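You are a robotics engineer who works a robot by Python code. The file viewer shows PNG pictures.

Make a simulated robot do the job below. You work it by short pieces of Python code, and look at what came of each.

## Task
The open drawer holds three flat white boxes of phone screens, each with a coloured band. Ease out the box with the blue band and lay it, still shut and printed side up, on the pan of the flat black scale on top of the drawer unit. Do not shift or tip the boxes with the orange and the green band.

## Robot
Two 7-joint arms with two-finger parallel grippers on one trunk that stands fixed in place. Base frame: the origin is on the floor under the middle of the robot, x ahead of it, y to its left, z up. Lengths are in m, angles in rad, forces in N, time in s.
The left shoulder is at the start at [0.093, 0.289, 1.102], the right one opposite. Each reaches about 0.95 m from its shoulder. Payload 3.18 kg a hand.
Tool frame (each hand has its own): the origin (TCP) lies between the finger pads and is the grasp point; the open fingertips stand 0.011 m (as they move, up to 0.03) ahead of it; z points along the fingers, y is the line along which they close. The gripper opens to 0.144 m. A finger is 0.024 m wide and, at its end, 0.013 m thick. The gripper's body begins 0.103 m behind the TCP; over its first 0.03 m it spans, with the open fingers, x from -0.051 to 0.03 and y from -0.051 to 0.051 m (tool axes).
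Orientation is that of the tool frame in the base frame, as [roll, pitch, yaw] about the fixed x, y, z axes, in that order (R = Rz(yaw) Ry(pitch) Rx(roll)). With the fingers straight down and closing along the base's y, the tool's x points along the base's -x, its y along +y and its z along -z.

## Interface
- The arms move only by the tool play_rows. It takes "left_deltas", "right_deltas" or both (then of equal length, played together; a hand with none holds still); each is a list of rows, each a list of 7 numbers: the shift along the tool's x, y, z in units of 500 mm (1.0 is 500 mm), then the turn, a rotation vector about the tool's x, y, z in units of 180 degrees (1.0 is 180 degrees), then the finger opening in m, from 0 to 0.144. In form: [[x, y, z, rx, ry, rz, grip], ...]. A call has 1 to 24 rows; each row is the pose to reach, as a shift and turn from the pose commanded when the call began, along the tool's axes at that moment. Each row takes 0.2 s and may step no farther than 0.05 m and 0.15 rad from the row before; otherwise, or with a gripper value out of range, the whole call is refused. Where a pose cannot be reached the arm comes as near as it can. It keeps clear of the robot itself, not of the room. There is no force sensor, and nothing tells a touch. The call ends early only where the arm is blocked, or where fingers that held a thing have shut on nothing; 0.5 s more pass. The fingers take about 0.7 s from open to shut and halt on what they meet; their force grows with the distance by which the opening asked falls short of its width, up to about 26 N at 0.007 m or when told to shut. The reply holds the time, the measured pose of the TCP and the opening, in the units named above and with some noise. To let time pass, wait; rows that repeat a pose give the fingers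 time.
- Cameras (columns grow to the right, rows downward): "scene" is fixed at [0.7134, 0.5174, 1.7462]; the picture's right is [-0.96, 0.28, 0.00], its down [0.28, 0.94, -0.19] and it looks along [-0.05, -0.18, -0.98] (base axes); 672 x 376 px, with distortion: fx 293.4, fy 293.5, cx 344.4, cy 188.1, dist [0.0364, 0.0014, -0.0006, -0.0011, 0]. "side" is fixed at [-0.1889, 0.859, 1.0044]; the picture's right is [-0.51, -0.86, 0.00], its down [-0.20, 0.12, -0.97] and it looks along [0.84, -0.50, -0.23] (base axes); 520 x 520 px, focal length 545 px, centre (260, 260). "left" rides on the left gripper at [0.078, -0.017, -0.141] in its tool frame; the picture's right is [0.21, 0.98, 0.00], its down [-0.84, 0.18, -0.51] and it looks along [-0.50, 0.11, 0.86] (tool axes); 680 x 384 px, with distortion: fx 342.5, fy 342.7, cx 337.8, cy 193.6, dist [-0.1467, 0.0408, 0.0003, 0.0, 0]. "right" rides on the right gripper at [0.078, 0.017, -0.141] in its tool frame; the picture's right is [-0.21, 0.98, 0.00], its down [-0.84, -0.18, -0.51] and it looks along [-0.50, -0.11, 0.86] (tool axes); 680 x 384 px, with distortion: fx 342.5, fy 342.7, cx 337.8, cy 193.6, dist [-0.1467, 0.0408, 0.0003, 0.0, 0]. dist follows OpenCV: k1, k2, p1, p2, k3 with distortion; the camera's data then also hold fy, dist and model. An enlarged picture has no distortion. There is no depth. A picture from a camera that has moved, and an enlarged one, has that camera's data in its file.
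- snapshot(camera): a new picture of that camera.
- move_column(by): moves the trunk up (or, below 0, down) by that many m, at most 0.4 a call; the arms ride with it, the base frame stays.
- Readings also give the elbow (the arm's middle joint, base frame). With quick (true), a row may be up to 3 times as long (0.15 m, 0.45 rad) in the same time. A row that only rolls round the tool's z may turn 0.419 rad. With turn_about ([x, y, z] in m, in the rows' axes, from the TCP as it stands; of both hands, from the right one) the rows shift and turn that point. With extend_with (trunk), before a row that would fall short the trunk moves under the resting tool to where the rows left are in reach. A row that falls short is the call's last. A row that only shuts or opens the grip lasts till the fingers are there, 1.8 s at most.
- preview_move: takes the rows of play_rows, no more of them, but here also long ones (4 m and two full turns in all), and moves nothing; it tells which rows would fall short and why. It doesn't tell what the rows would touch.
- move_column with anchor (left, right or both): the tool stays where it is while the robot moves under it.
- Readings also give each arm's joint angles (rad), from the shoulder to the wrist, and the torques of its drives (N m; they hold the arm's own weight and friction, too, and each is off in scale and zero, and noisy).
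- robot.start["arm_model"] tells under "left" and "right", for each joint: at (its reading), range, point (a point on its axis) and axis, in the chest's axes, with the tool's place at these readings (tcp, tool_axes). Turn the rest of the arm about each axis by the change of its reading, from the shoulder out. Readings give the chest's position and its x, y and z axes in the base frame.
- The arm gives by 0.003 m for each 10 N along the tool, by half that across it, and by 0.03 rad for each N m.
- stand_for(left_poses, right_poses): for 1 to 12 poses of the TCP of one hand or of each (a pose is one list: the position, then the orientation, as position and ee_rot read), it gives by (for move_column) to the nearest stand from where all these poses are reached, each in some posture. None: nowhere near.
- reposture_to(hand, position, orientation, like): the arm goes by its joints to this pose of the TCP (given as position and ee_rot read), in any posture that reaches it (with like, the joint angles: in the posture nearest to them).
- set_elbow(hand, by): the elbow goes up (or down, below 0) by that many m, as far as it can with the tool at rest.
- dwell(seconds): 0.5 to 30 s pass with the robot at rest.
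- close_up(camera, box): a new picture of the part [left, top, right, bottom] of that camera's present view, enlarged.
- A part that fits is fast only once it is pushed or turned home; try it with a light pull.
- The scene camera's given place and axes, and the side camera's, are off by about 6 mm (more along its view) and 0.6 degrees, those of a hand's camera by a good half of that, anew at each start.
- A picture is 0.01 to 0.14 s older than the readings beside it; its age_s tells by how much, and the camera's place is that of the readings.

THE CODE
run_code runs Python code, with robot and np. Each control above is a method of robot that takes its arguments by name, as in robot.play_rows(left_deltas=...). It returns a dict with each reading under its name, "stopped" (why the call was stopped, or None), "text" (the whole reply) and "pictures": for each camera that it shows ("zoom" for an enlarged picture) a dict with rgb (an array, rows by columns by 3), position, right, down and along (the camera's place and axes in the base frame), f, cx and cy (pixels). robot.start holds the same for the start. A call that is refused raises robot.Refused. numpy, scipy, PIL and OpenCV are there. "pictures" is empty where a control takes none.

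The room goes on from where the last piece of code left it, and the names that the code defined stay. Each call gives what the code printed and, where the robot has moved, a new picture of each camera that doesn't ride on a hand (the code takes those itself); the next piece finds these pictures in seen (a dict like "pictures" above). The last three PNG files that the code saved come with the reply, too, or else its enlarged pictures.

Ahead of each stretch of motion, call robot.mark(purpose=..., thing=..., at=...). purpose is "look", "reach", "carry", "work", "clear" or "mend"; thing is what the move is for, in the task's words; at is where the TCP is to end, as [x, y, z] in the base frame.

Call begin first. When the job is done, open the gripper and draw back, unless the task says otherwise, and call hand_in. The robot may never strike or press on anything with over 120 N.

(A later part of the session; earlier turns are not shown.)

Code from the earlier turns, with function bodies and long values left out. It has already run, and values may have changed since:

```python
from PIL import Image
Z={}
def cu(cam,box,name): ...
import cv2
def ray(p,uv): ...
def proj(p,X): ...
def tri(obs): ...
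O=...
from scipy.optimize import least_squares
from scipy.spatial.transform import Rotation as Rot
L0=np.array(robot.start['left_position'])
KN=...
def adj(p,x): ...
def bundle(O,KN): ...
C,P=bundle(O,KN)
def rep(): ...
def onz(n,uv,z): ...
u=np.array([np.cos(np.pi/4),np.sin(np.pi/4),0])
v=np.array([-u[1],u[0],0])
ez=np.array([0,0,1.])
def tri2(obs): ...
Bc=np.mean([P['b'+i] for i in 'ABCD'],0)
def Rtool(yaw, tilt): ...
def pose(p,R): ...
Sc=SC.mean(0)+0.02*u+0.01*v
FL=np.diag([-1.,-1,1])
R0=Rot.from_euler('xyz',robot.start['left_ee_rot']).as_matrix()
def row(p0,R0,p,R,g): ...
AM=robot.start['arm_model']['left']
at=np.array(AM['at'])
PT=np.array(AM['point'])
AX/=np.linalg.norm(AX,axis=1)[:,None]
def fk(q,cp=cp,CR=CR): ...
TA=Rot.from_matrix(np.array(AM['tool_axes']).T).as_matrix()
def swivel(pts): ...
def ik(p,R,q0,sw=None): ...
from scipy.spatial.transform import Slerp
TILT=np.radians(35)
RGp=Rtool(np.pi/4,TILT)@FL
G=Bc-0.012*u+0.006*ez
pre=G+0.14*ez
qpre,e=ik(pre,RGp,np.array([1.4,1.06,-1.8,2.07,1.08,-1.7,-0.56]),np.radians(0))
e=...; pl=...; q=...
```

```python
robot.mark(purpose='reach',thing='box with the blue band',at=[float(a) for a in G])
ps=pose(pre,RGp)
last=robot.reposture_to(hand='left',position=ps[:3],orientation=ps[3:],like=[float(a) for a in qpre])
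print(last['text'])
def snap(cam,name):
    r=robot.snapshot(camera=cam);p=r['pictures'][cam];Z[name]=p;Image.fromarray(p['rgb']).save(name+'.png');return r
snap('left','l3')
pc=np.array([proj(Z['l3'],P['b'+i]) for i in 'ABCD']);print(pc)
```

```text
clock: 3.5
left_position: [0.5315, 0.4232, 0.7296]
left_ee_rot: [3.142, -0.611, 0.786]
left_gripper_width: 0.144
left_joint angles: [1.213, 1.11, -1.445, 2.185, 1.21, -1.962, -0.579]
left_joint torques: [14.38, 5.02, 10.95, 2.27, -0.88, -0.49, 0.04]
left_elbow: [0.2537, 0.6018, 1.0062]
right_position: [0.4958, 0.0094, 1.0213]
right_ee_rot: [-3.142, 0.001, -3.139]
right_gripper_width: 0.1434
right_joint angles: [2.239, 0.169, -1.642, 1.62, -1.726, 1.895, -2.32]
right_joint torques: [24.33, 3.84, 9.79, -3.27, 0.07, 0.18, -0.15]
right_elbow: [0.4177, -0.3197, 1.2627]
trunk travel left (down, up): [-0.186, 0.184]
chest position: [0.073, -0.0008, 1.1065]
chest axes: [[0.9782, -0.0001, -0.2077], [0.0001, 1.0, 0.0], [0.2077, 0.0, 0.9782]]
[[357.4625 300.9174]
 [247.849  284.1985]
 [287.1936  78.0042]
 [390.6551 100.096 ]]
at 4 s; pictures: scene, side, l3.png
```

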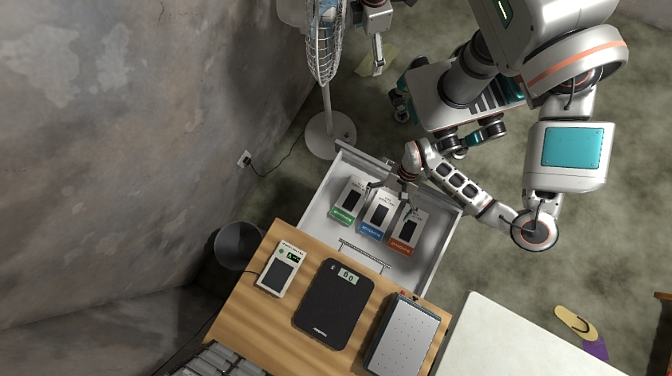

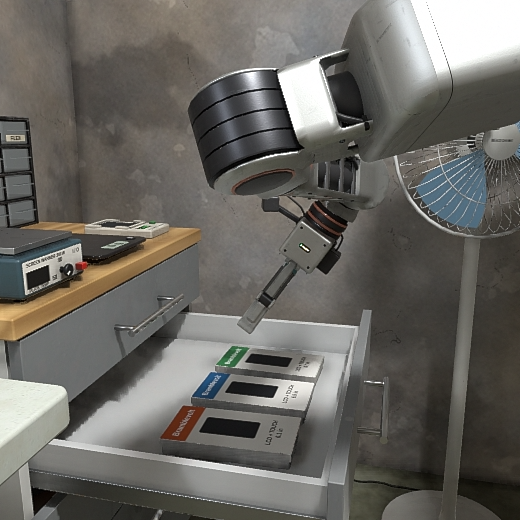

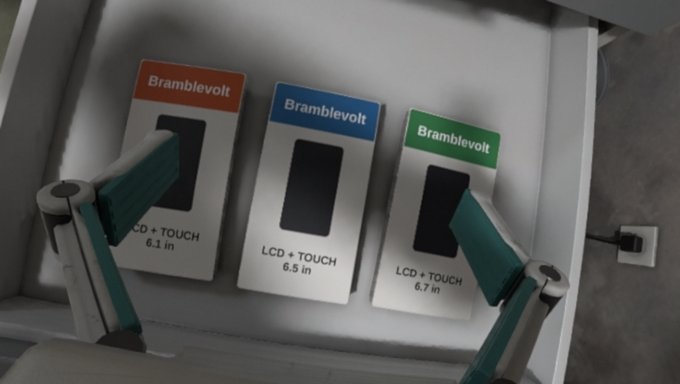

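```python
cu('left',[130,50,520,325],'l4')
cu('side',[215,185,375,345],'d7')
q=adj(Z['l4'],C['l'])
for k in P:
    if k[0] in 'gbo': print(k,proj(q,P[k]))
def cur(r): return np.array(r['left_position']),Rot.from_euler('xyz',r['left_ee_rot']).as_matrix()
p,R=cur(last)
for sx in (1,-1):
    for sy in (1,-1): print(sx,sy,proj(q,p+R@[0.012*sx,0.072*sy,0.011]),proj(adj(Z['d7'],C['d']),p+R@[0.012*sx,0.072*sy,0.011]))
```

```text
l4 (385, 680, 3) {'position': array([0.5087, 0.4237, 0.8892]), 'right': array([ 0.8121, -0.5713,  0.119 ]), 'down': array([-0.5678, -0.8207, -0.0649]), 'along': array([ 0.1347, -0.0149, -0.9908]), 'f': 443.4, 'cx': 359.4, 'cy': 201.4, 'age_s': 0.047}
d7 (520, 520, 3) {'position': array([-0.1889,  0.859 ,  1.0044]), 'right': array([-0.5121, -0.8589,  0.    ]), 'down': array([-0.1965,  0.1172, -0.9735]), 'along': array([ 0.8361, -0.4986, -0.2288]), 'f': 1771.3, 'cx': 146.2, 'cy': 243.8, 'age_s': 0.034}
gA [539.53   370.6629]
gB [405.769  347.0644]
gC [456.8763  84.3442]
gD [583.3596 115.9596]
bA [372.9562 344.4063]
bB [226.0168 322.4517]
bC [280.6468  46.8528]
bD [418.6609  77.9822]
oA [191.7921 314.4402]
oB [ 29.4942 295.1975]
oC [85.7978  6.3757]
oD [238.0121  35.9692]
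1 1 [530.8713 188.9895] [153.5779 359.26  ]
1 -1 [141.381  111.5107] [ 78.8412 447.6223]
-1 1 [507.0065 239.2507] [189.1687 386.3296]
-1 -1 [143.335  172.2642] [120.2273 479.3734]
at 4 s; pictures: l4.png, d7.png
```

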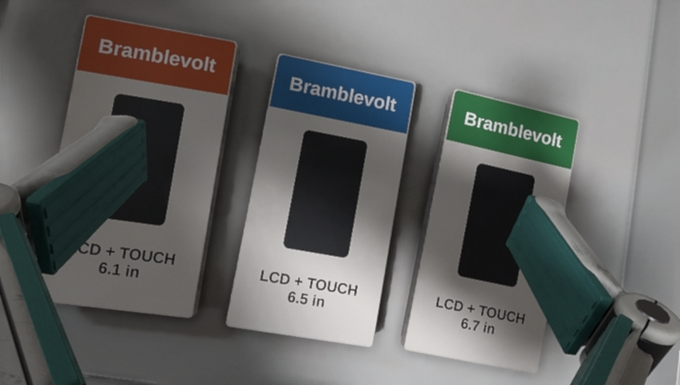

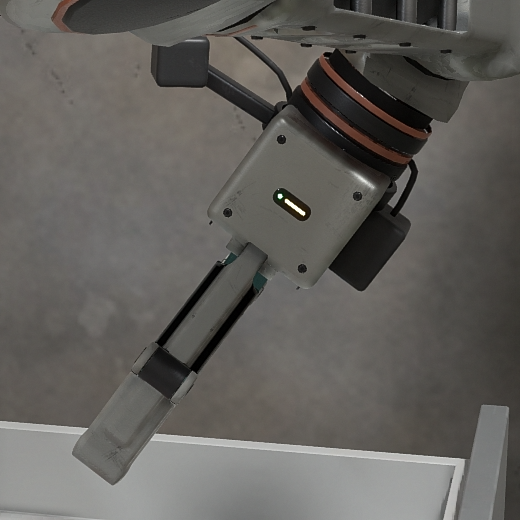

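```python
for k,uv in dict(gA=(539,375),gB=(405,350),gC=(454,89),gD=(580,120),bA=(373,348),bB=(225,326),bC=(278,53),bD=(417,82),oA=(191,318),oC=(84,14),oD=(237,41)).items(): O[k]['l4']=uv
for (sx,sy),uv in {(1,1):(529,194),(-1,1):(505,244),(1,-1):(145,119),(-1,-1):(147,180)}.items():
    KN+= [('l4',uv,p+R@[0.012*sx,0.072*sy,0.011])]*2
KN+=[('d7',(72,452),p+R@[0.012,-0.080,0.011]),('d7',(114,486),p+R@[-0.012,-0.080,0.011])]
C,P=bundle(O,KN);print(C);rep()
for n,uv,X in KN: print(n,uv,proj(adj(Z[n],C[n[0]]),X))
Bc=np.mean([P['b'+i] for i in 'ABCD'],0)
print(Bc,'hand rel',(p-Bc)@u,(p-Bc)@v)
for k in P: print(k,round((P[k]-Bc)@u,4),round((P[k]-Bc)@v,4),P[k][2].round(4))
```

```text
rms 0.6233848103460734 max 4.065428110048354
{'s': array([-0.0032, -0.0021,  0.0018,  0.012 ,  0.005 ,  0.0024]), 'd': array([ 0.0033, -0.0002,  0.0003,  0.0018,  0.001 ,  0.0016]), 'l': array([ 0.0061, -0.0021,  0.0017,  0.0001,  0.0063, -0.0032]), 'r': array([-0.0021,  0.0003, -0.0004, -0.0014, -0.0013,  0.0018])}
g [0.0991 0.0998 0.1895 0.1895] [133.5 133.5  43.1  43.3] [0.6282 0.3428 0.5827]
b [0.0994 0.0996 0.1894 0.1894] [135.2 135.2  45.   45. ] [0.5395 0.4311 0.583 ]
o [0.0994 0.0994 0.1888 0.1892] [137.1 136.9  47.1  47.1] [0.4508 0.5193 0.583 ]
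[0.023  0.0284 0.0223 0.0292]
d6 (384, 364) [382.6382 365.7864]
d6 (424, 364) [421.2483 364.5312]
s4 (220, 312) [219.4656 311.8731]
s4 (132, 87) [131.5002  85.773 ]
l4 (529, 194) [529.4435 194.2284]
l4 (529, 194) [529.4435 194.2284]
l4 (505, 244) [505.9513 243.5994]
l4 (505, 244) [505.9513 243.5994]
l4 (145, 119) [144.3505 118.7925]
l4 (145, 119) [144.3505 118.7925]
l4 (147, 180) [146.1559 178.3554]
l4 (147, 180) [146.1559 178.3554]
d7 (72, 452) [ 72.3501 452.2796]
d7 (114, 486) [113.9848 484.3466]
[0.5395 0.4311 0.583 ] hand rel -0.011229568612603658 9.201492950634759e-05
gA -0.0957 -0.1718 0.583
gB -0.093 -0.0727 0.5825
gC 0.0964 -0.0782 0.5825
gD 0.0937 -0.1779 0.5829
bA -0.0945 -0.0497 0.5833
bB -0.0949 0.0497 0.5825
bC 0.0945 0.0498 0.5832
bD 0.0949 -0.0498 0.5829
oA -0.093 0.0719 0.5829
oB -0.0966 0.1713 0.5823
oC 0.0924 0.1783 0.5833
oD 0.0957 0.079 0.5834
e1 0.2376 -0.0423 0.8179
e2 0.2365 0.0177 0.8176
e3 0.2604 0.0177 0.8181
e4 0.2622 -0.0425 0.8178
T 0.2491 -0.0669 0.8209
at 4 s; pictures: none, as the robot has not moved
```

```python
def smooth(n):
    s=np.arange(1,n+1)/n; return 0.5*s+0.5*(3*s**2-2*s**3)
def line_rows(dp,n,g,R=None):
    R=RGp if R is None else R
    gs=g if isinstance(g,(list,np.ndarray)) else [g]*n
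    return [[float(a) for a in list(R.T@(dp*s)/0.5)+[0,0,0,gg]] for s,gg in zip(smooth(n),gs)]
G=Bc-0.009*u;G[2]=0.590
p,R=cur(last)
rows=line_rows(G+0.035*ez-p,6,0.112)
print(robot.preview_move(left_deltas=rows+line_rows(G-p,1,0.112))['text'])
robot.mark(purpose='reach',thing='box with the blue band',at=[float(a) for a in G])
last=robot.play_rows(left_deltas=rows);print(last['text'])
p,R=cur(last);print('hand rel',(p-Bc)@u,(p-Bc)@v,p[2])
snap('left','l5');cu('side',[215,300,335,420],'d8')
```

```text
every row is in reach
clock: 5.2
left_position: [0.5348, 0.4243, 0.624]
left_ee_rot: [-3.14, -0.611, 0.786]
left_gripper_width: 0.1119
left_joint angles: [1.058, 1.016, -1.513, 1.983, 0.925, -1.738, -0.62]
left_joint torques: [13.85, 6.19, 9.64, 3.12, -0.83, -0.55, 0.05]
left_elbow: [0.2576, 0.5813, 0.96]
right_position: [0.4958, 0.0095, 1.0214]
right_ee_rot: [-3.142, 0.001, -3.141]
right_gripper_width: 0.1434
right_joint angles: [2.241, 0.169, -1.642, 1.62, -1.726, 1.895, -2.32]
right_joint torques: [24.9, 3.2, 9.08, -3.33, 0.18, 0.33, -0.12]
right_elbow: [0.4177, -0.3197, 1.2627]
left joints allow a turn about the tool's z of: [2.793, -5.061]
trunk travel left (down, up): [-0.186, 0.184]
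chest position: [0.073, -0.0007, 1.1066]
chest axes: [[0.9782, 0.0, -0.2077], [0.0, 1.0, 0.0], [0.2077, 0.0, 0.9782]]
hand rel -0.008118298775382799 -0.001463619989104121 0.624
d8 (520, 520, 3) {'position': array([-0.1889,  0.859 ,  1.0044]), 'right': array([-0.5121, -0.8589,  0.    ]), 'down': array([-0.1965,  0.1172, -0.9735]), 'along': array([ 0.8361, -0.4986, -0.2288]), 'f': 2361.7, 'cx': 195.0, 'cy': -173.3, 'age_s': 0.047}
at 5 s; pictures: scene, side, l5.png, d8.png
```

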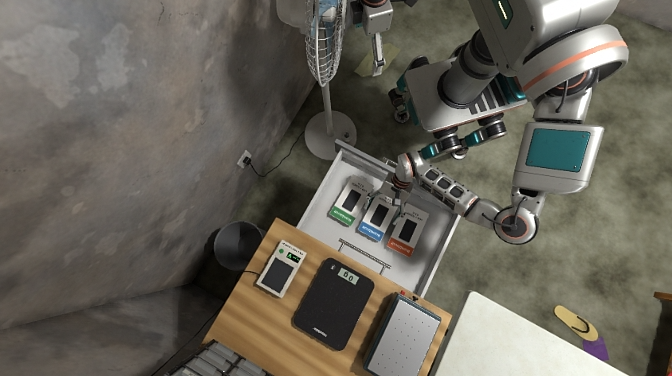

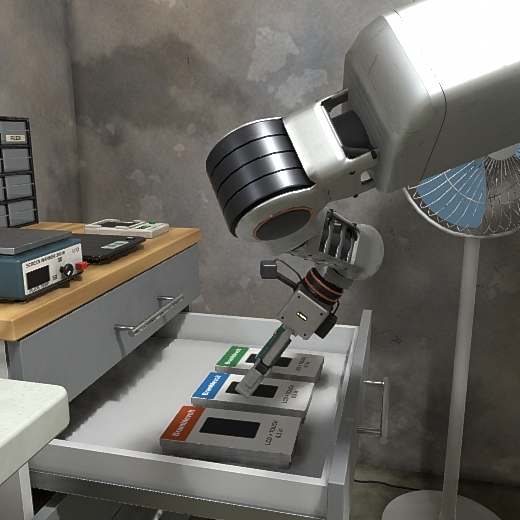

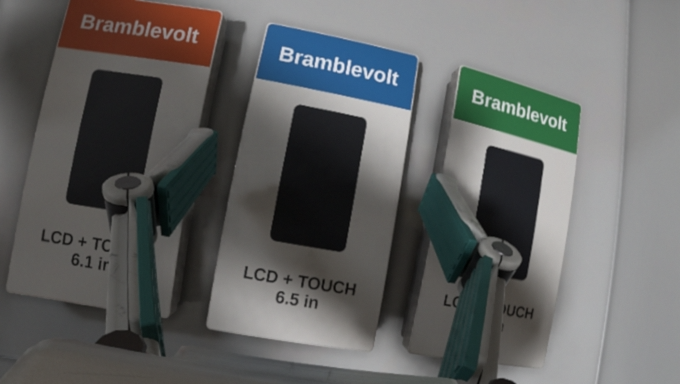

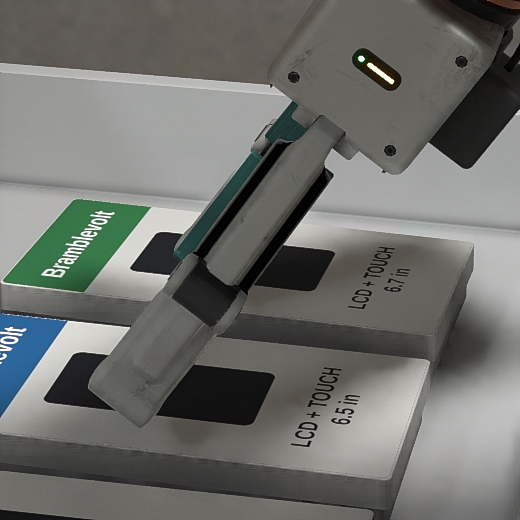

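```python
for k,uv in dict(bA=(373,351),bB=(206,328),bC=(267,22),bD=(419,55),gC=(459,66),gB=(409,351),oD=(223,11)).items():
    X=onz('l5',uv,0.583);print(k,round((X-Bc)@u,4),round((X-Bc)@v,4))
q=adj(Z['l5'],C['l']);qd=adj(Z['d8'],C['d'])
for tz in (0.018,0.021,0.024):
    print(tz,[proj(q,p+R@[0.012*sx,0.056*sy,tz]).round(1) for sx in (1,-1) for sy in (1,-1)],[proj(qd,p+R@[0.012*sx,-0.064,tz]).round(1) for sx in (1,-1)])
cu('left',[150,100,490,260],'l6')
q=adj(Z['l6'],C['l'])
print([proj(q,p+R@[0.012*sx,0.056*sy,0.021]).round(1) for sx in (1,-1) for sy in (1,-1)])
```

```text
bA -0.0945 -0.0504
bB -0.0954 0.0496
bC 0.094 0.0511
bD 0.0955 -0.0491
gC 0.0954 -0.0778
gB -0.092 -0.0731
oD 0.0957 0.0798
0.018 [array([434.5, 174.6]), array([220.2, 131.9]), array([419.6, 211.7]), array([217.9, 174. ])] [array([ 94.8, 378.4]), array([147.4, 419.4])]
0.021 [array([433.1, 172. ]), array([222. , 129.8]), array([418.5, 208.8]), array([219.5, 171.4])] [array([ 90.3, 384.1]), array([142.9, 425.1])]
0.024 [array([431.8, 169.5]), array([223.7, 127.8]), array([417.4, 206. ]), array([221.1, 168.9])] [array([ 85.8, 389.8]), array([138.3, 430.8])]
l6 (385, 680, 3) {'position': array([0.5096, 0.4243, 0.7866]), 'right': array([ 0.8134, -0.5691,  0.1199]), 'down': array([-0.5652, -0.8222, -0.0682]), 'along': array([ 0.1373, -0.0123, -0.9905]), 'f': 652.1, 'cx': 378.1, 'cy': 220.3, 'age_s': 0.026}
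[array([561.8, 178.7]), array([152.7,  96.1]), array([533.1, 249.5]), array([148.8, 177.3])]
at 5 s; pictures: l6.png
```

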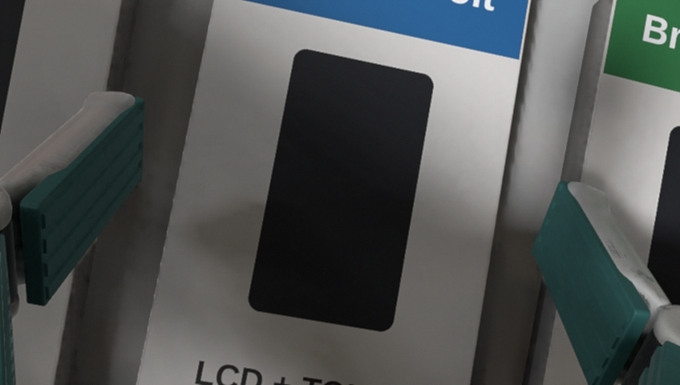

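```python
last=robot.play_rows(left_deltas=line_rows(-0.0335*ez+0.0008*v-0.0005*u,4,0.112))
p,R=cur(last);print(last['stopped'],'hand rel',(p-Bc)@u,(p-Bc)@v,p[2],last['left_ee_rot'],last['left_gripper_width'],last['left_joint torques'])
cu('left',[150,100,490,260],'l7');cu('side',[185,300,375,450],'d9')
```

```text
None hand rel -0.00698692792548433 -0.0018878840578160415 0.593 [-3.14, -0.611, 0.786] 0.1119 [14.17, 6.22, 9.58, 3.21, -0.83, -0.5, 0.07]
l7 (385, 680, 3) {'position': array([0.5108, 0.4244, 0.7514]), 'right': array([ 0.813 , -0.57  ,  0.1181]), 'down': array([-0.5664, -0.8215, -0.0658]), 'along': array([ 0.1346, -0.0134, -0.9908]), 'f': 652.1, 'cx': 378.1, 'cy': 220.3, 'age_s': 0.043}
d9 (520, 520, 3) {'position': array([-0.1889,  0.859 ,  1.0044]), 'right': array([-0.5121, -0.8589,  0.    ]), 'down': array([-0.1965,  0.1172, -0.9735]), 'along': array([ 0.8361, -0.4986, -0.2288]), 'f': 1491.6, 'cx': 205.3, 'cy': -54.7, 'age_s': 0.03}
at 6 s; pictures: scene, side, l7.png, d9.png
```

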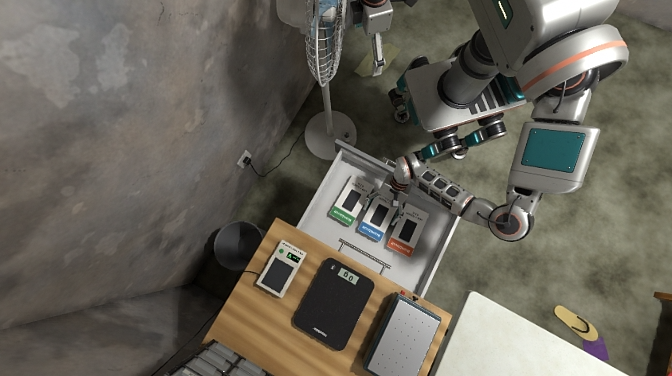

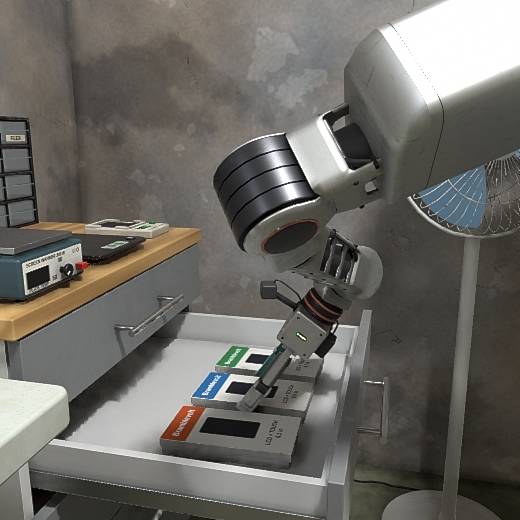

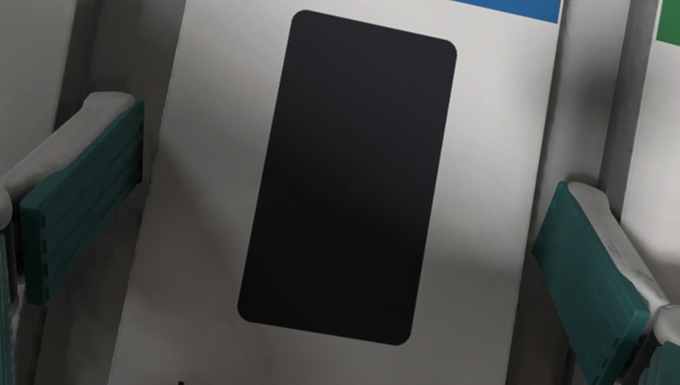

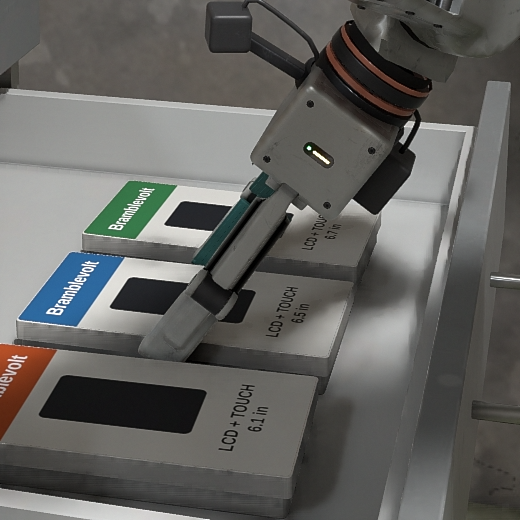

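```python
last=robot.play_rows(left_deltas=[[0,0,0,0,0,0,0.0935]])
p,R=cur(last);print(last['stopped'],'hand rel',(p-Bc)@u,(p-Bc)@v,p[2],last['left_ee_rot'],last['left_gripper_width'],last['left_joint torques'])
snap('left','l8');cu('side',[185,300,375,450],'d10');print(Z['l8']['position'])
```

```text
None hand rel -0.00698692792548433 -0.0018878840578160415 0.5925 [-3.14, -0.611, 0.786] 0.1003 [14.24, 6.64, 9.59, 3.45, -0.49, -0.58, 0.07]
d10 (520, 520, 3) {'position': array([-0.1889,  0.859 ,  1.0044]), 'right': array([-0.5121, -0.8589,  0.    ]), 'down': array([-0.1965,  0.1172, -0.9735]), 'along': array([ 0.8361, -0.4986, -0.2288]), 'f': 1491.6, 'cx': 205.3, 'cy': -54.7, 'age_s': 0.047}
[0.5096 0.4254 0.7513]
at 7 s; pictures: scene, side, l8.png, d10.png
```

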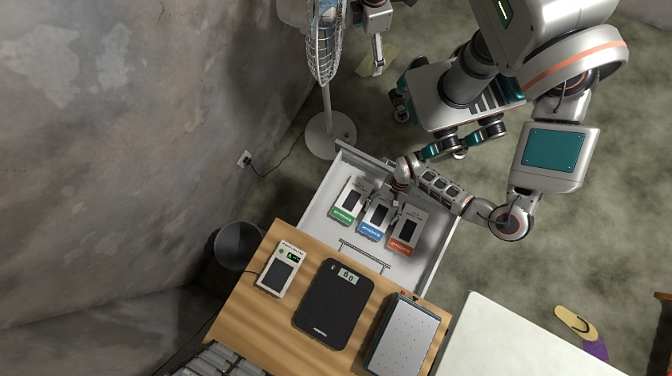

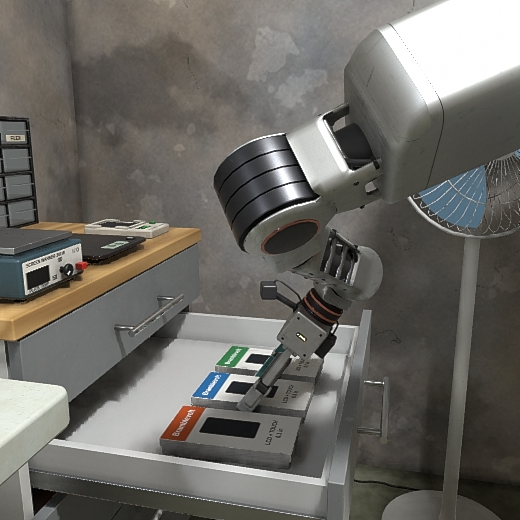

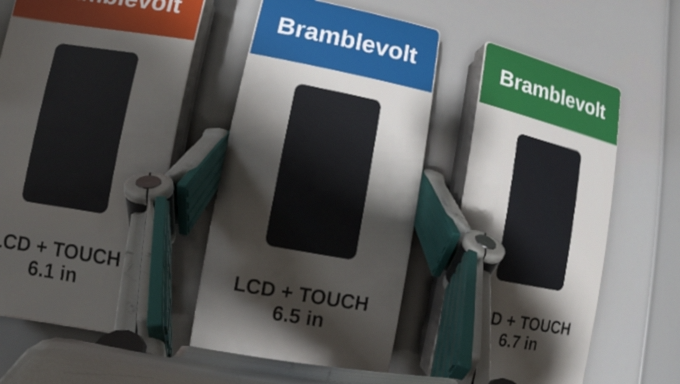

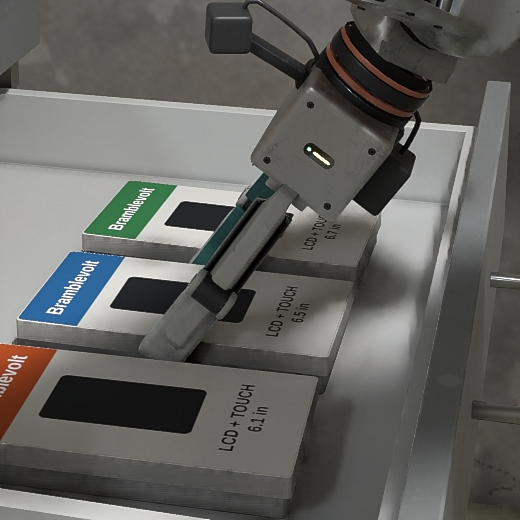

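```python
def campos(n=8):
    return np.mean([robot.snapshot(camera='left')['pictures']['left']['position'] for i in range(n)],0)
cam_grasp=campos();print(cam_grasp)
cu('side',[180,350,320,440],'d11')
robot.mark(purpose='carry',thing='box with the blue band',at=[0.788,0.673,0.851])
last=robot.play_rows(left_deltas=line_rows(0.009*ez,2,0.0935))
p,R=cur(last);print(last['stopped'],'hand rel',(p-Bc)@u,(p-Bc)@v,p[2],last['left_ee_rot'],last['left_gripper_width'],last['left_joint torques'])
snap('left','l9');cu('side',[180,350,320,440],'d12')
```

```text
[0.5096 0.4254 0.7513]
d11 (520, 520, 3) {'position': array([-0.1889,  0.859 ,  1.0044]), 'right': array([-0.5121, -0.8589,  0.    ]), 'down': array([-0.1965,  0.1172, -0.9735]), 'along': array([ 0.8361, -0.4986, -0.2288]), 'f': 2024.3, 'cx': 297.1, 'cy': -241.4, 'age_s': 0.047}
None hand rel -0.007976877419145545 -0.0006150918516802397 0.6004 [3.14, -0.611, 0.786] 0.1003 [13.77, 7.38, 9.59, 3.39, -0.55, -0.62, 0.08]
d12 (520, 520, 3) {'position': array([-0.1889,  0.859 ,  1.0044]), 'right': array([-0.5121, -0.8589,  0.    ]), 'down': array([-0.1965,  0.1172, -0.9735]), 'along': array([ 0.8361, -0.4986, -0.2288]), 'f': 2024.3, 'cx': 297.1, 'cy': -241.4, 'age_s': 0.043}
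at 8 s; pictures: scene, side, d11.png, l9.png, d12.png
```

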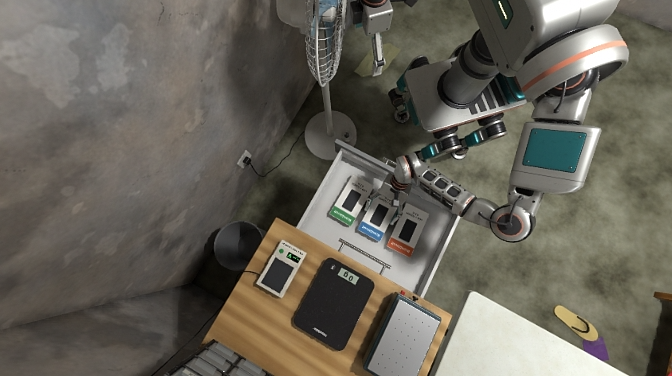

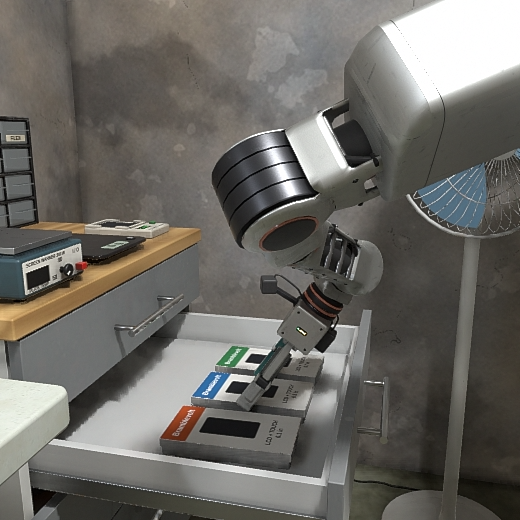

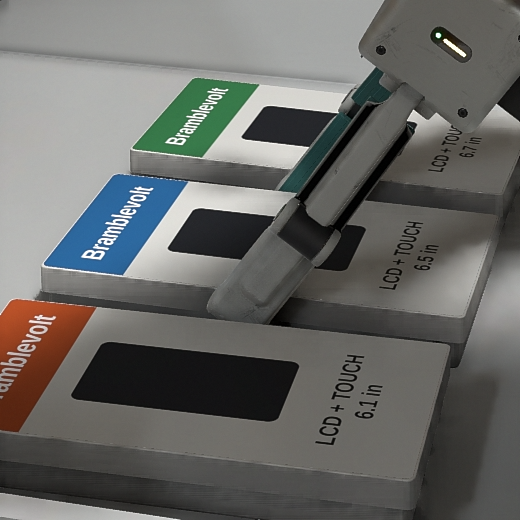

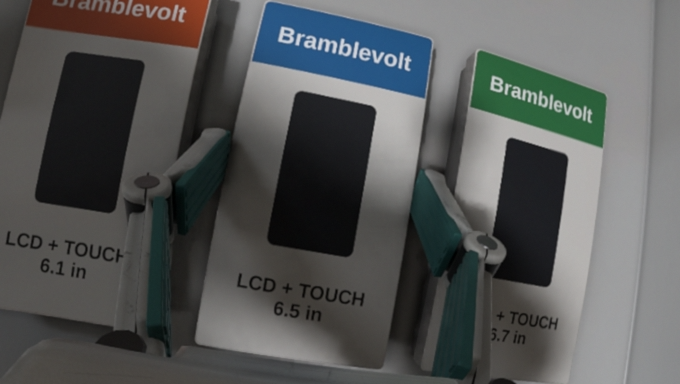

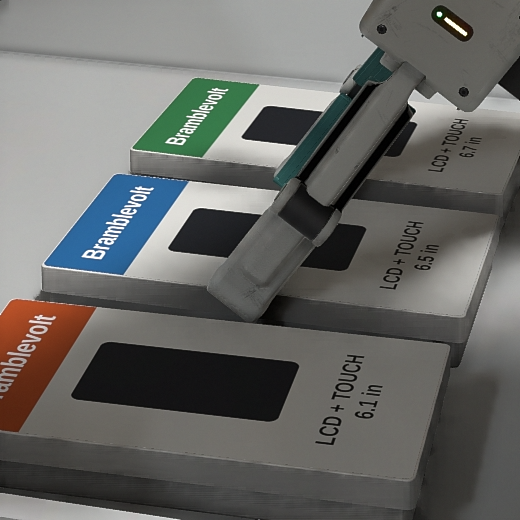

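```python
cu('left',[150,110,290,250],'l10');cu('left',[370,150,510,290],'l11');cu('side',[215,350,302,437],'d13')
r=robot.snapshot(camera='left');print(r['text'])
```

```text
l10 (385, 680, 3) {'position': array([0.5099, 0.4239, 0.761 ]), 'right': array([ 0.8128, -0.5702,  0.1188]), 'down': array([-0.5665, -0.8214, -0.0659]), 'along': array([ 0.1352, -0.0137, -0.9907]), 'f': 894.8, 'cx': 661.4, 'cy': 230.4, 'age_s': 0.029}
l11 (385, 680, 3) {'position': array([0.5099, 0.4239, 0.761 ]), 'right': array([ 0.8128, -0.5702,  0.1188]), 'down': array([-0.5665, -0.8214, -0.0659]), 'along': array([ 0.1352, -0.0137, -0.9907]), 'f': 899.3, 'cx': 60.0, 'cy': 119.1, 'age_s': 0.029}
d13 (520, 520, 3) {'position': array([-0.1889,  0.859 ,  1.0044]), 'right': array([-0.5121, -0.8589,  0.    ]), 'down': array([-0.1965,  0.1172, -0.9735]), 'along': array([ 0.8361, -0.4986, -0.2288]), 'f': 3257.5, 'cx': 269.0, 'cy': -537.9, 'age_s': 0.05}
taken
at 9 s; pictures: l10.png, l11.png, d13.png
```

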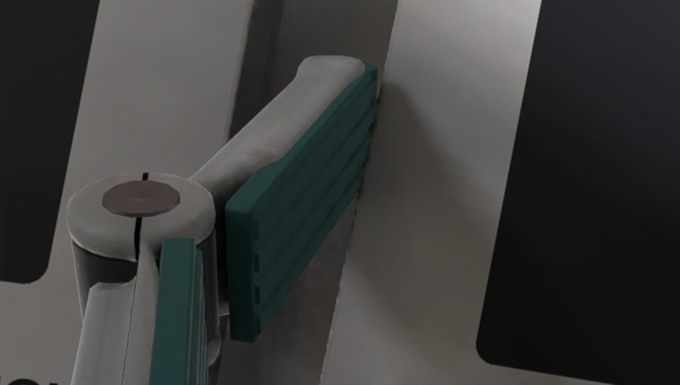

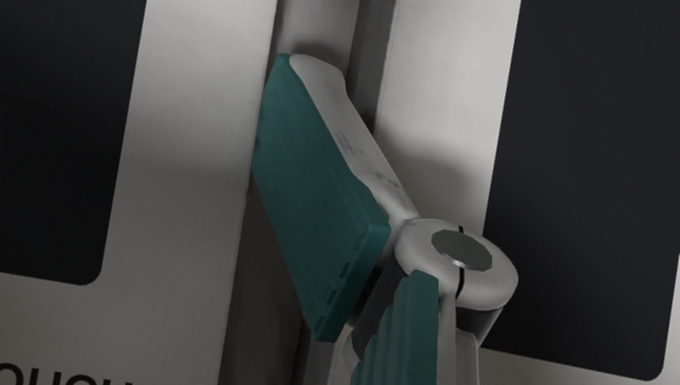

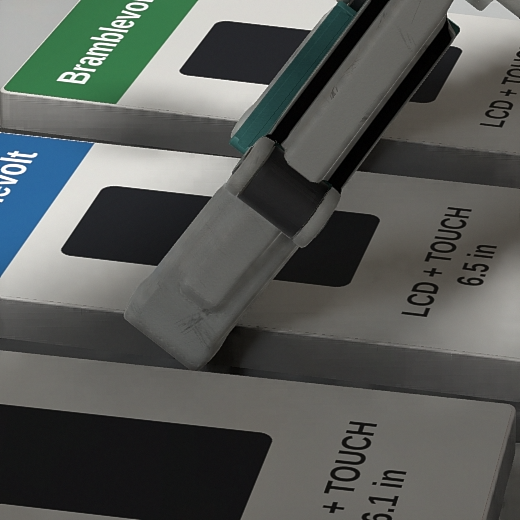

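```python
CT=dict(position=np.array([0.078,-0.017,-0.141]))
# camera in tool frame from the start picture
s=robot.start['pictures']['left']
for a in ['right','down','along']: CT[a]=R0.T@s[a]
def toolray(n,uv):
    q=dict(Z[n]);q.update(CT);return ray(adj(q,C['l']),uv)
def onx(n,uv,x=0.012):
    o,d=toolray(n,uv);return o+d*(x-o[0])/d[0]
for n,pts in [('l4',[(145,119),(44,197),(529,194),(600,304)]),('l6',[(144,98),(43,210),(561,181),(636,309)]),('l10',[(377,66),(250,212)]),('l11',[(278,53),(369,227)])]:
    print(n,[onx(n,uv) for uv in pts])
ims=[cv2.resize(Z[n]['rgb'][110:300,100:540],None,fx=2.5,fy=2.5,interpolation=cv2.INTER_CUBIC) for n in ['l8','l9']]
Image.fromarray(np.clip(np.vstack(ims)*1.6,0,255).astype(np.uint8)).save('cmp.png')
```

```text
l4 [array([ 0.012 , -0.0719,  0.0093]), array([ 0.012 , -0.0735, -0.0456]), array([0.012 , 0.0714, 0.0099]), array([ 0.012 ,  0.0702, -0.0504])]
l6 [array([ 0.012 , -0.056 ,  0.0194]), array([ 0.012 , -0.0564, -0.038 ]), array([0.012 , 0.0555, 0.0196]), array([ 0.012 ,  0.0568, -0.0358])]
l10 [array([ 0.012 , -0.0498,  0.0212]), array([ 0.012 , -0.0515, -0.035 ])]
l11 [array([0.012 , 0.0489, 0.0221]), array([ 0.012 ,  0.0501, -0.0342])]
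at 9 s; pictures: cmp.png
```

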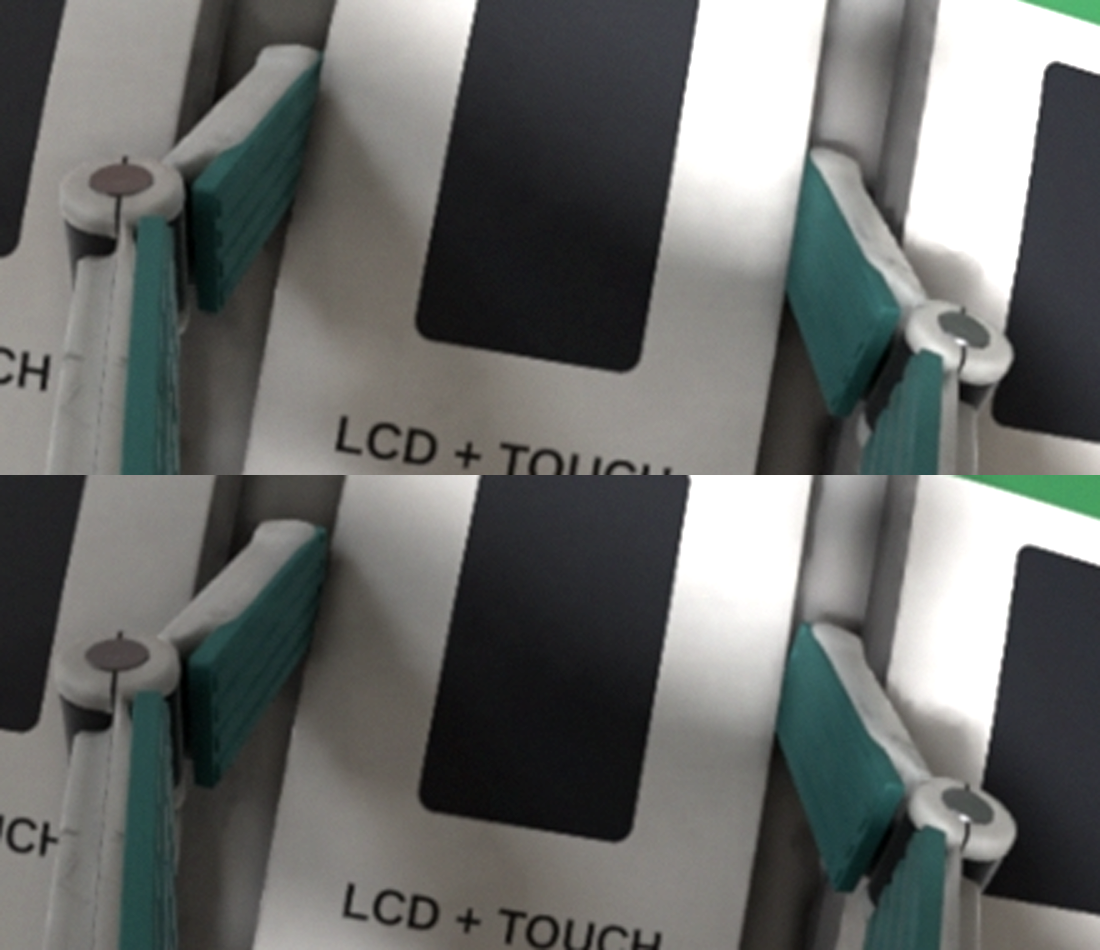

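```python
robot.mark(purpose='mend',thing='box with the blue band',at=[float(G[0]),float(G[1]),0.589])
dn=line_rows(-0.011*ez,2,0.108)
rows=[[0,0,0,0,0,0,0.108]]+dn+[dn[-1][:6]+[0.0]]
last=robot.play_rows(left_deltas=rows)
p,R=cur(last);print(last['text']);print('hand rel',(p-Bc)@u,(p-Bc)@v,p[2])
snap('left','l12');cu('side',[180,350,320,440],'d14');print(Z['l12']['position'])
ims=[cv2.resize(Z[n]['rgb'][110:300,100:540],None,fx=2.5,fy=2.5,interpolation=cv2.INTER_CUBIC) for n in ['l8','l12']]
Image.fromarray(np.clip(np.vstack(ims)*1.6,0,255).astype(np.uint8)).save('cmp.png')
```

```text
clock: 11.3
left_position: [0.5334, 0.424, 0.5889]
left_ee_rot: [-3.137, -0.611, 0.786]
left_gripper_width: 0.1003
left_joint angles: [1.011, 0.97, -1.529, 1.897, 0.843, -1.669, -0.627]
left_joint torques: [13.73, 6.94, 9.7, 3.49, -0.74, -0.54, 0.07]
left_elbow: [0.2583, 0.5691, 0.943]
right_position: [0.4958, 0.0095, 1.0213]
right_ee_rot: [-3.142, 0.001, -3.141]
right_gripper_width: 0.1441
right_joint angles: [2.239, 0.169, -1.642, 1.62, -1.726, 1.895, -2.32]
right_joint torques: [24.69, 3.37, 9.41, -3.08, 0.13, 0.25, -0.13]
right_elbow: [0.4177, -0.3197, 1.2627]
left joints allow a turn about the tool's z of: [2.793, -5.061]
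trunk travel left (down, up): [-0.186, 0.184]
chest position: [0.073, -0.0007, 1.1065]
chest axes: [[0.9782, 0.0, -0.2078], [0.0, 1.0, 0.0], [0.2078, 0.0, 0.9782]]
hand rel -0.009320380303399994 -0.0006858025297988865 0.5889
d14 (520, 520, 3) {'position': array([-0.1889,  0.859 ,  1.0044]), 'right': array([-0.5121, -0.8589,  0.    ]), 'down': array([-0.1965,  0.1172, -0.9735]), 'along': array([ 0.8361, -0.4986, -0.2288]), 'f': 2024.3, 'cx': 297.1, 'cy': -241.4, 'age_s': 0.033}
[0.5102 0.4232 0.7505]
at 11 s; pictures: scene, side, l12.png, d14.png, cmp.png
```

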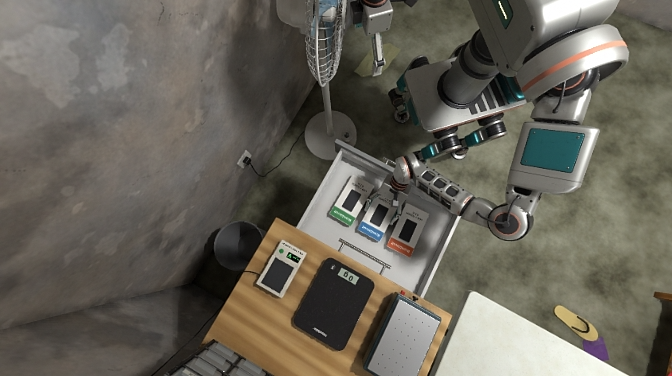

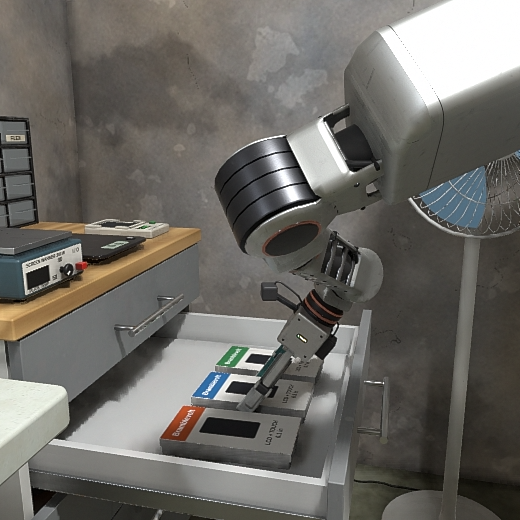

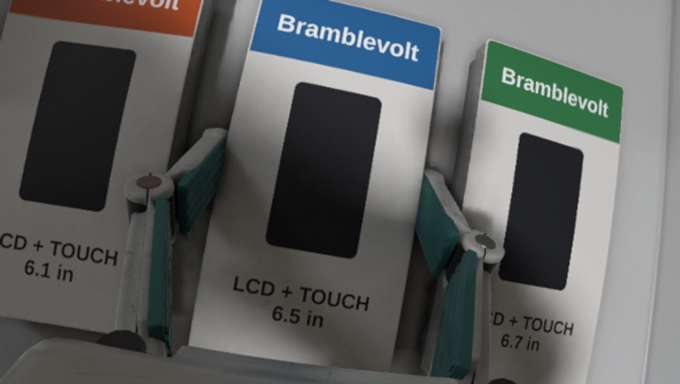

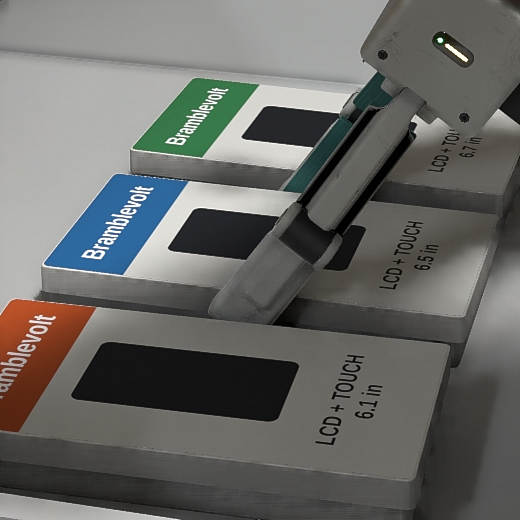

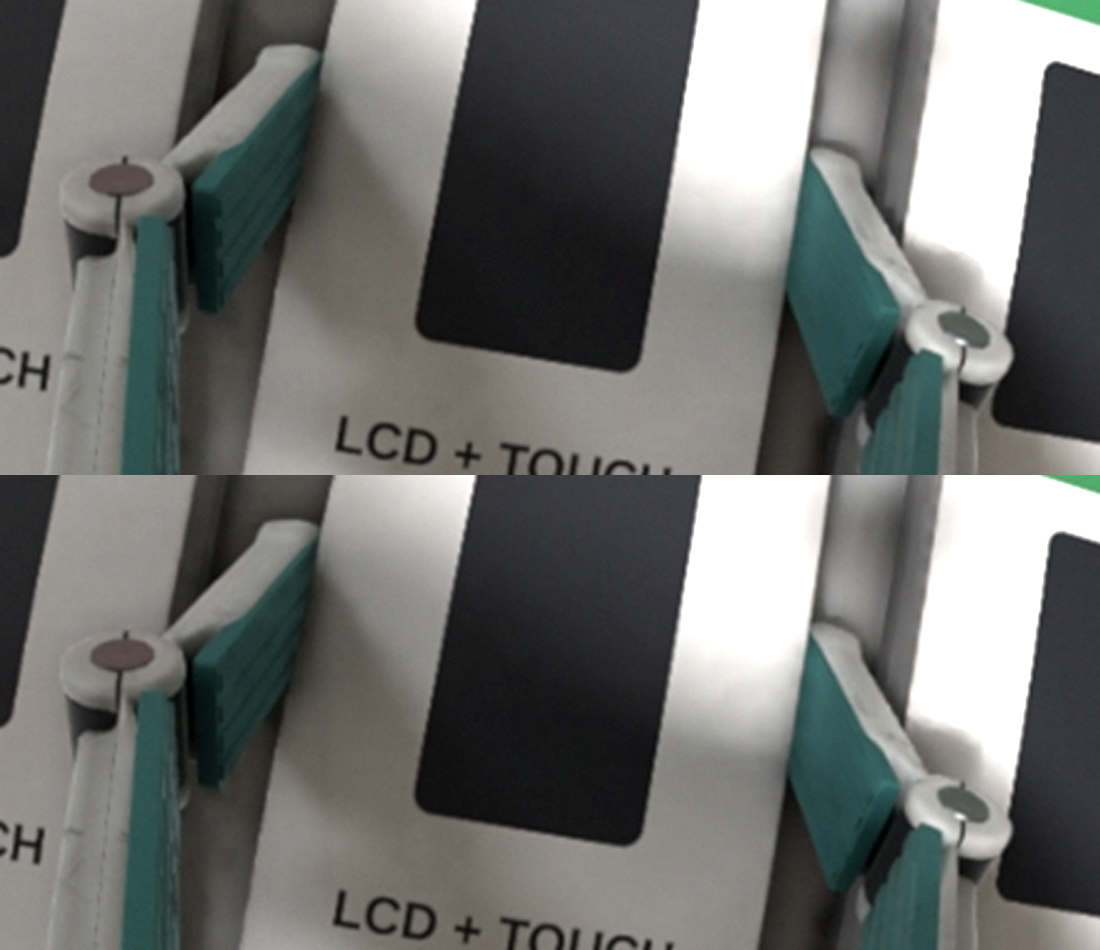

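```python
grasp_z=0.5895
robot.mark(purpose='carry',thing='box with the blue band',at=[0.788,0.673,0.850])
last=robot.play_rows(left_deltas=line_rows(0.010*ez,3,0.0))
p,R=cur(last);print(last['stopped'],'hand rel',(p-Bc)@u,(p-Bc)@v,p[2],last['left_ee_rot'],last['left_gripper_width'],last['left_joint torques'])
snap('left','l13');cu('side',[180,350,320,440],'d15')
ims=[cv2.resize(Z[n]['rgb'][110:300,100:540],None,fx=2.5,fy=2.5,interpolation=cv2.INTER_CUBIC) for n in ['l12','l13']]
Image.fromarray(np.clip(np.vstack(ims)*1.6,0,255).astype(np.uint8)).save('cmp.png')
```

```text
None hand rel -0.009249669625281346 0.0007991217106928563 0.5984 [-3.137, -0.611, 0.786] 0.1003 [15.08, 6.98, 10.24, 3.86, -0.83, -0.78, 0.02]
d15 (520, 520, 3) {'position': array([-0.1889,  0.859 ,  1.0044]), 'right': array([-0.5121, -0.8589,  0.    ]), 'down': array([-0.1965,  0.1172, -0.9735]), 'along': array([ 0.8361, -0.4986, -0.2288]), 'f': 2024.3, 'cx': 297.1, 'cy': -241.4, 'age_s': 0.046}
at 12 s; pictures: scene, side, l13.png, d15.png, cmp.png
```

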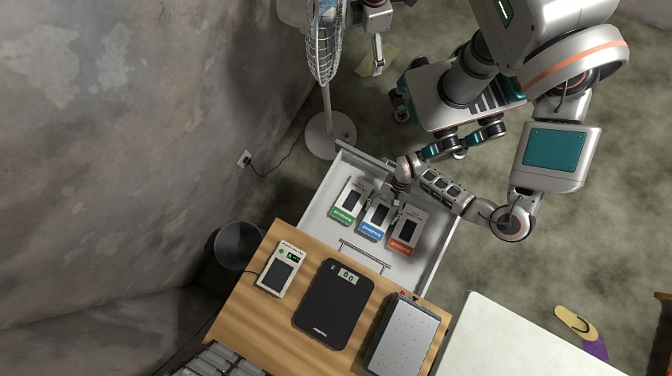

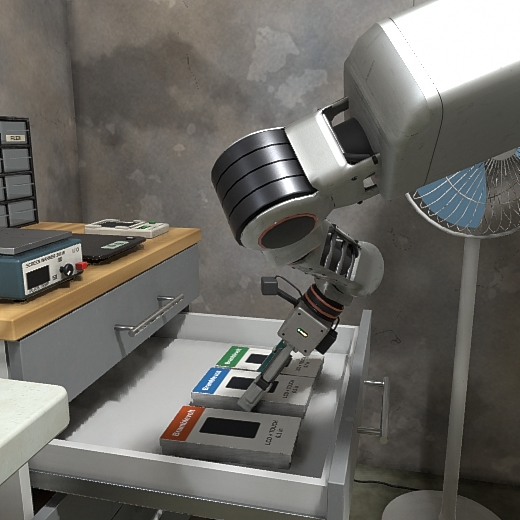

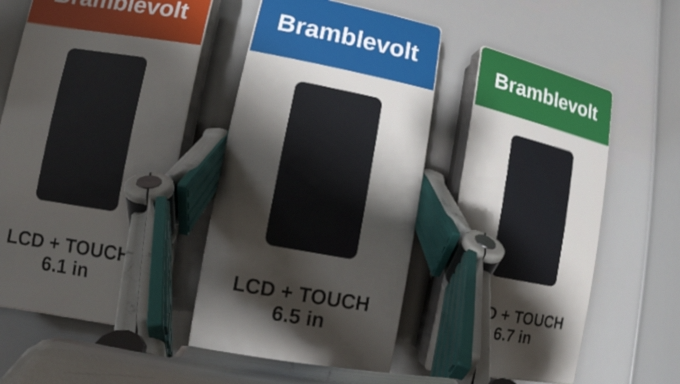

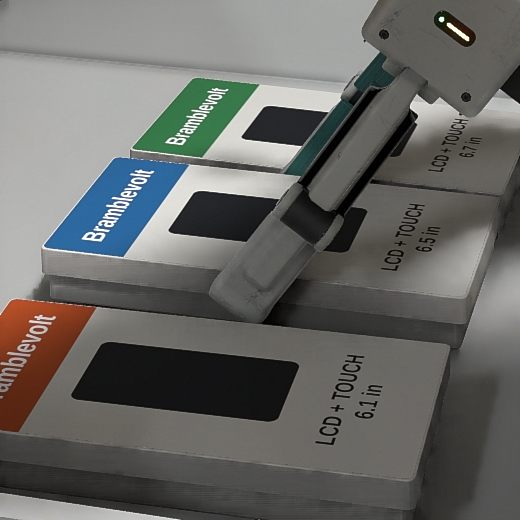

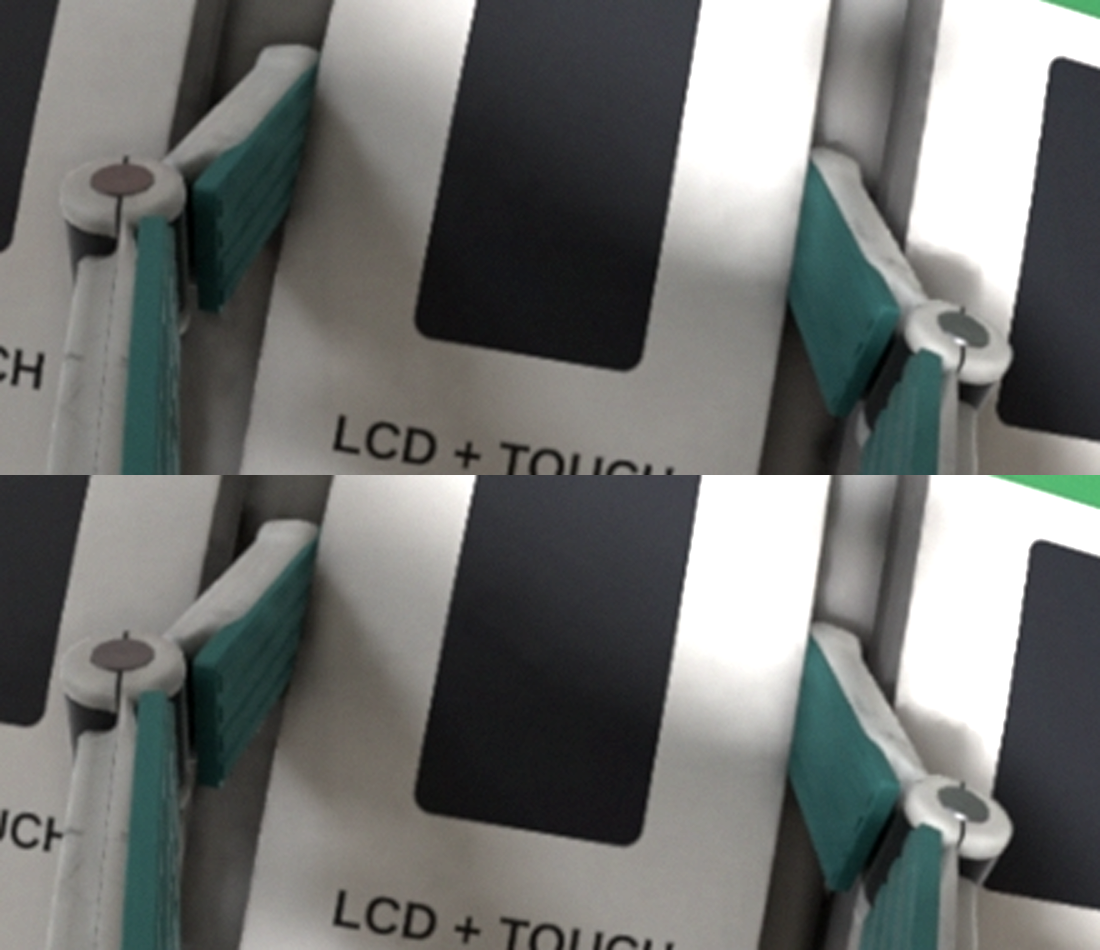

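```python
zs=np.mean([P['e%d'%i][2] for i in (1,2,3,4)])
SC=np.array([onz('s2',uv,zs) for uv in [(341,69),(477,141),(380,334),(242,256)]])
print('scale',zs,[(round((X-Bc)@u,4),round((X-Bc)@v,4)) for X in list(SC)+[SC.mean(0)]])
Sc=SC.mean(0)+0.019*u+0.009*v
tgt=Sc-0.009*u;tgt[2]=zs+(grasp_z-0.558)
p0=Bc-0.009*u;p0[2]=0.5995
hov=tgt+0.030*ez
pts=[p0+ez*z for z in np.linspace(0,0.2,40)]
pts+=[p0+ez*(0.2+0.1*np.sin(a))+u*0.1*(1-np.cos(a)) for a in np.linspace(0,np.pi/2,40)[1:]]
a=pts[-1]
for s in np.linspace(0,1,50)[1:]:
    x=a+(hov-a)*s;x[2]=a[2]+(hov[2]-a[2])*s**3;pts.append(x)
pts=np.array(pts);L=np.r_[0,np.cumsum(np.linalg.norm(np.diff(pts,axis=0),axis=1))]
s=np.arange(1,23)/22;s=(0.15*s+0.85*(3*s**2-2*s**3))*L[-1]
W=np.array([np.interp(s,L,pts[:,i]) for i in range(3)]).T
rows=[[float(a) for a in list(RGp.T@(w-p0)/0.5)+[0,0,0,0.0]] for w in W]
print(tgt,np.linalg.norm(np.diff(W,axis=0),axis=1).max())
pv=robot.preview_move(left_deltas=rows+[[float(a) for a in list(RGp.T@(tgt-p0)/0.5)+[0,0,0,0.0]]])['text'];print(pv)
if 'every row is in reach' in pv:
    robot.mark(purpose='carry',thing='box with the blue band',at=[float(a) for a in tgt])
    last=robot.play_rows(left_deltas=rows);print(last['text'])
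    p,R=cur(last);print('hand rel',(p-Bc)@u,(p-Bc)@v,p[2])
    snap('left','l14');cu('side',[20,170,170,300],'d16');cu('scene',[260,235,400,365],'s5')
```

```text
scale 0.8178375665677529 [(np.float64(0.2263), np.float64(-0.0986)), (np.float64(0.2224), np.float64(0.0713)), (np.float64(0.4451), np.float64(0.0706)), (np.float64(0.4482), np.float64(-0.0966)), (np.float64(0.3355), np.float64(-0.0133))]
[0.7869 0.6723 0.8493] 0.03934593462099409
every row is in reach
clock: 17.4
left_position: [0.7869, 0.6708, 0.878]
left_ee_rot: [-3.137, -0.611, 0.786]
left_gripper_width: 0.1003
left_joint angles: [1.531, 0.845, -1.093, 0.909, 1.257, -1.508, -1.869]
left_joint torques: [23.5, 2.76, 9.3, 2.52, -0.78, 0.31, 0.07]
left_elbow: [0.3503, 0.5421, 1.053]
right_position: [0.4958, 0.0096, 1.0214]
right_ee_rot: [-3.142, 0.001, -3.139]
right_gripper_width: 0.1441
right_joint angles: [2.239, 0.169, -1.642, 1.62, -1.726, 1.895, -2.32]
right_joint torques: [24.22, 3.57, 9.53, -3.2, 0.13, 0.26, -0.15]
right_elbow: [0.4177, -0.3197, 1.2627]
left joints allow a turn about the tool's z of: [1.047, -5.76]
trunk travel left (down, up): [-0.186, 0.184]
chest position: [0.0728, 0.0008, 1.1064]
chest axes: [[0.9784, 0.0, -0.2067], [0.0, 1.0, 0.0], [0.2067, 0.0, 0.9784]]
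hand rel 0.34444514232422974 -0.005423417963748787 0.878
d16 (520, 520, 3) {'position': array([-0.1889,  0.859 ,  1.0044]), 'right': array([-0.5121, -0.8589,  0.    ]), 'down': array([-0.1965,  0.1172, -0.9735]), 'along': array([ 0.8361, -0.4986, -0.2288]), 'f': 1889.3, 'cx': 832.0, 'cy': 346.7, 'age_s': 0.019}
s5 (378, 672, 3) {'position': array([0.7134, 0.5174, 1.7462]), 'right': array([-0.9597,  0.2811,  0.    ]), 'down': array([ 0.2761,  0.9427, -0.1874]), 'along': array([-0.0527, -0.1798, -0.9823]), 'f': 865.4, 'cx': 377.9, 'cy': -137.9, 'age_s': 0.04}
at 18 s; pictures: scene, side, l14.png, d16.png, s5.png
```

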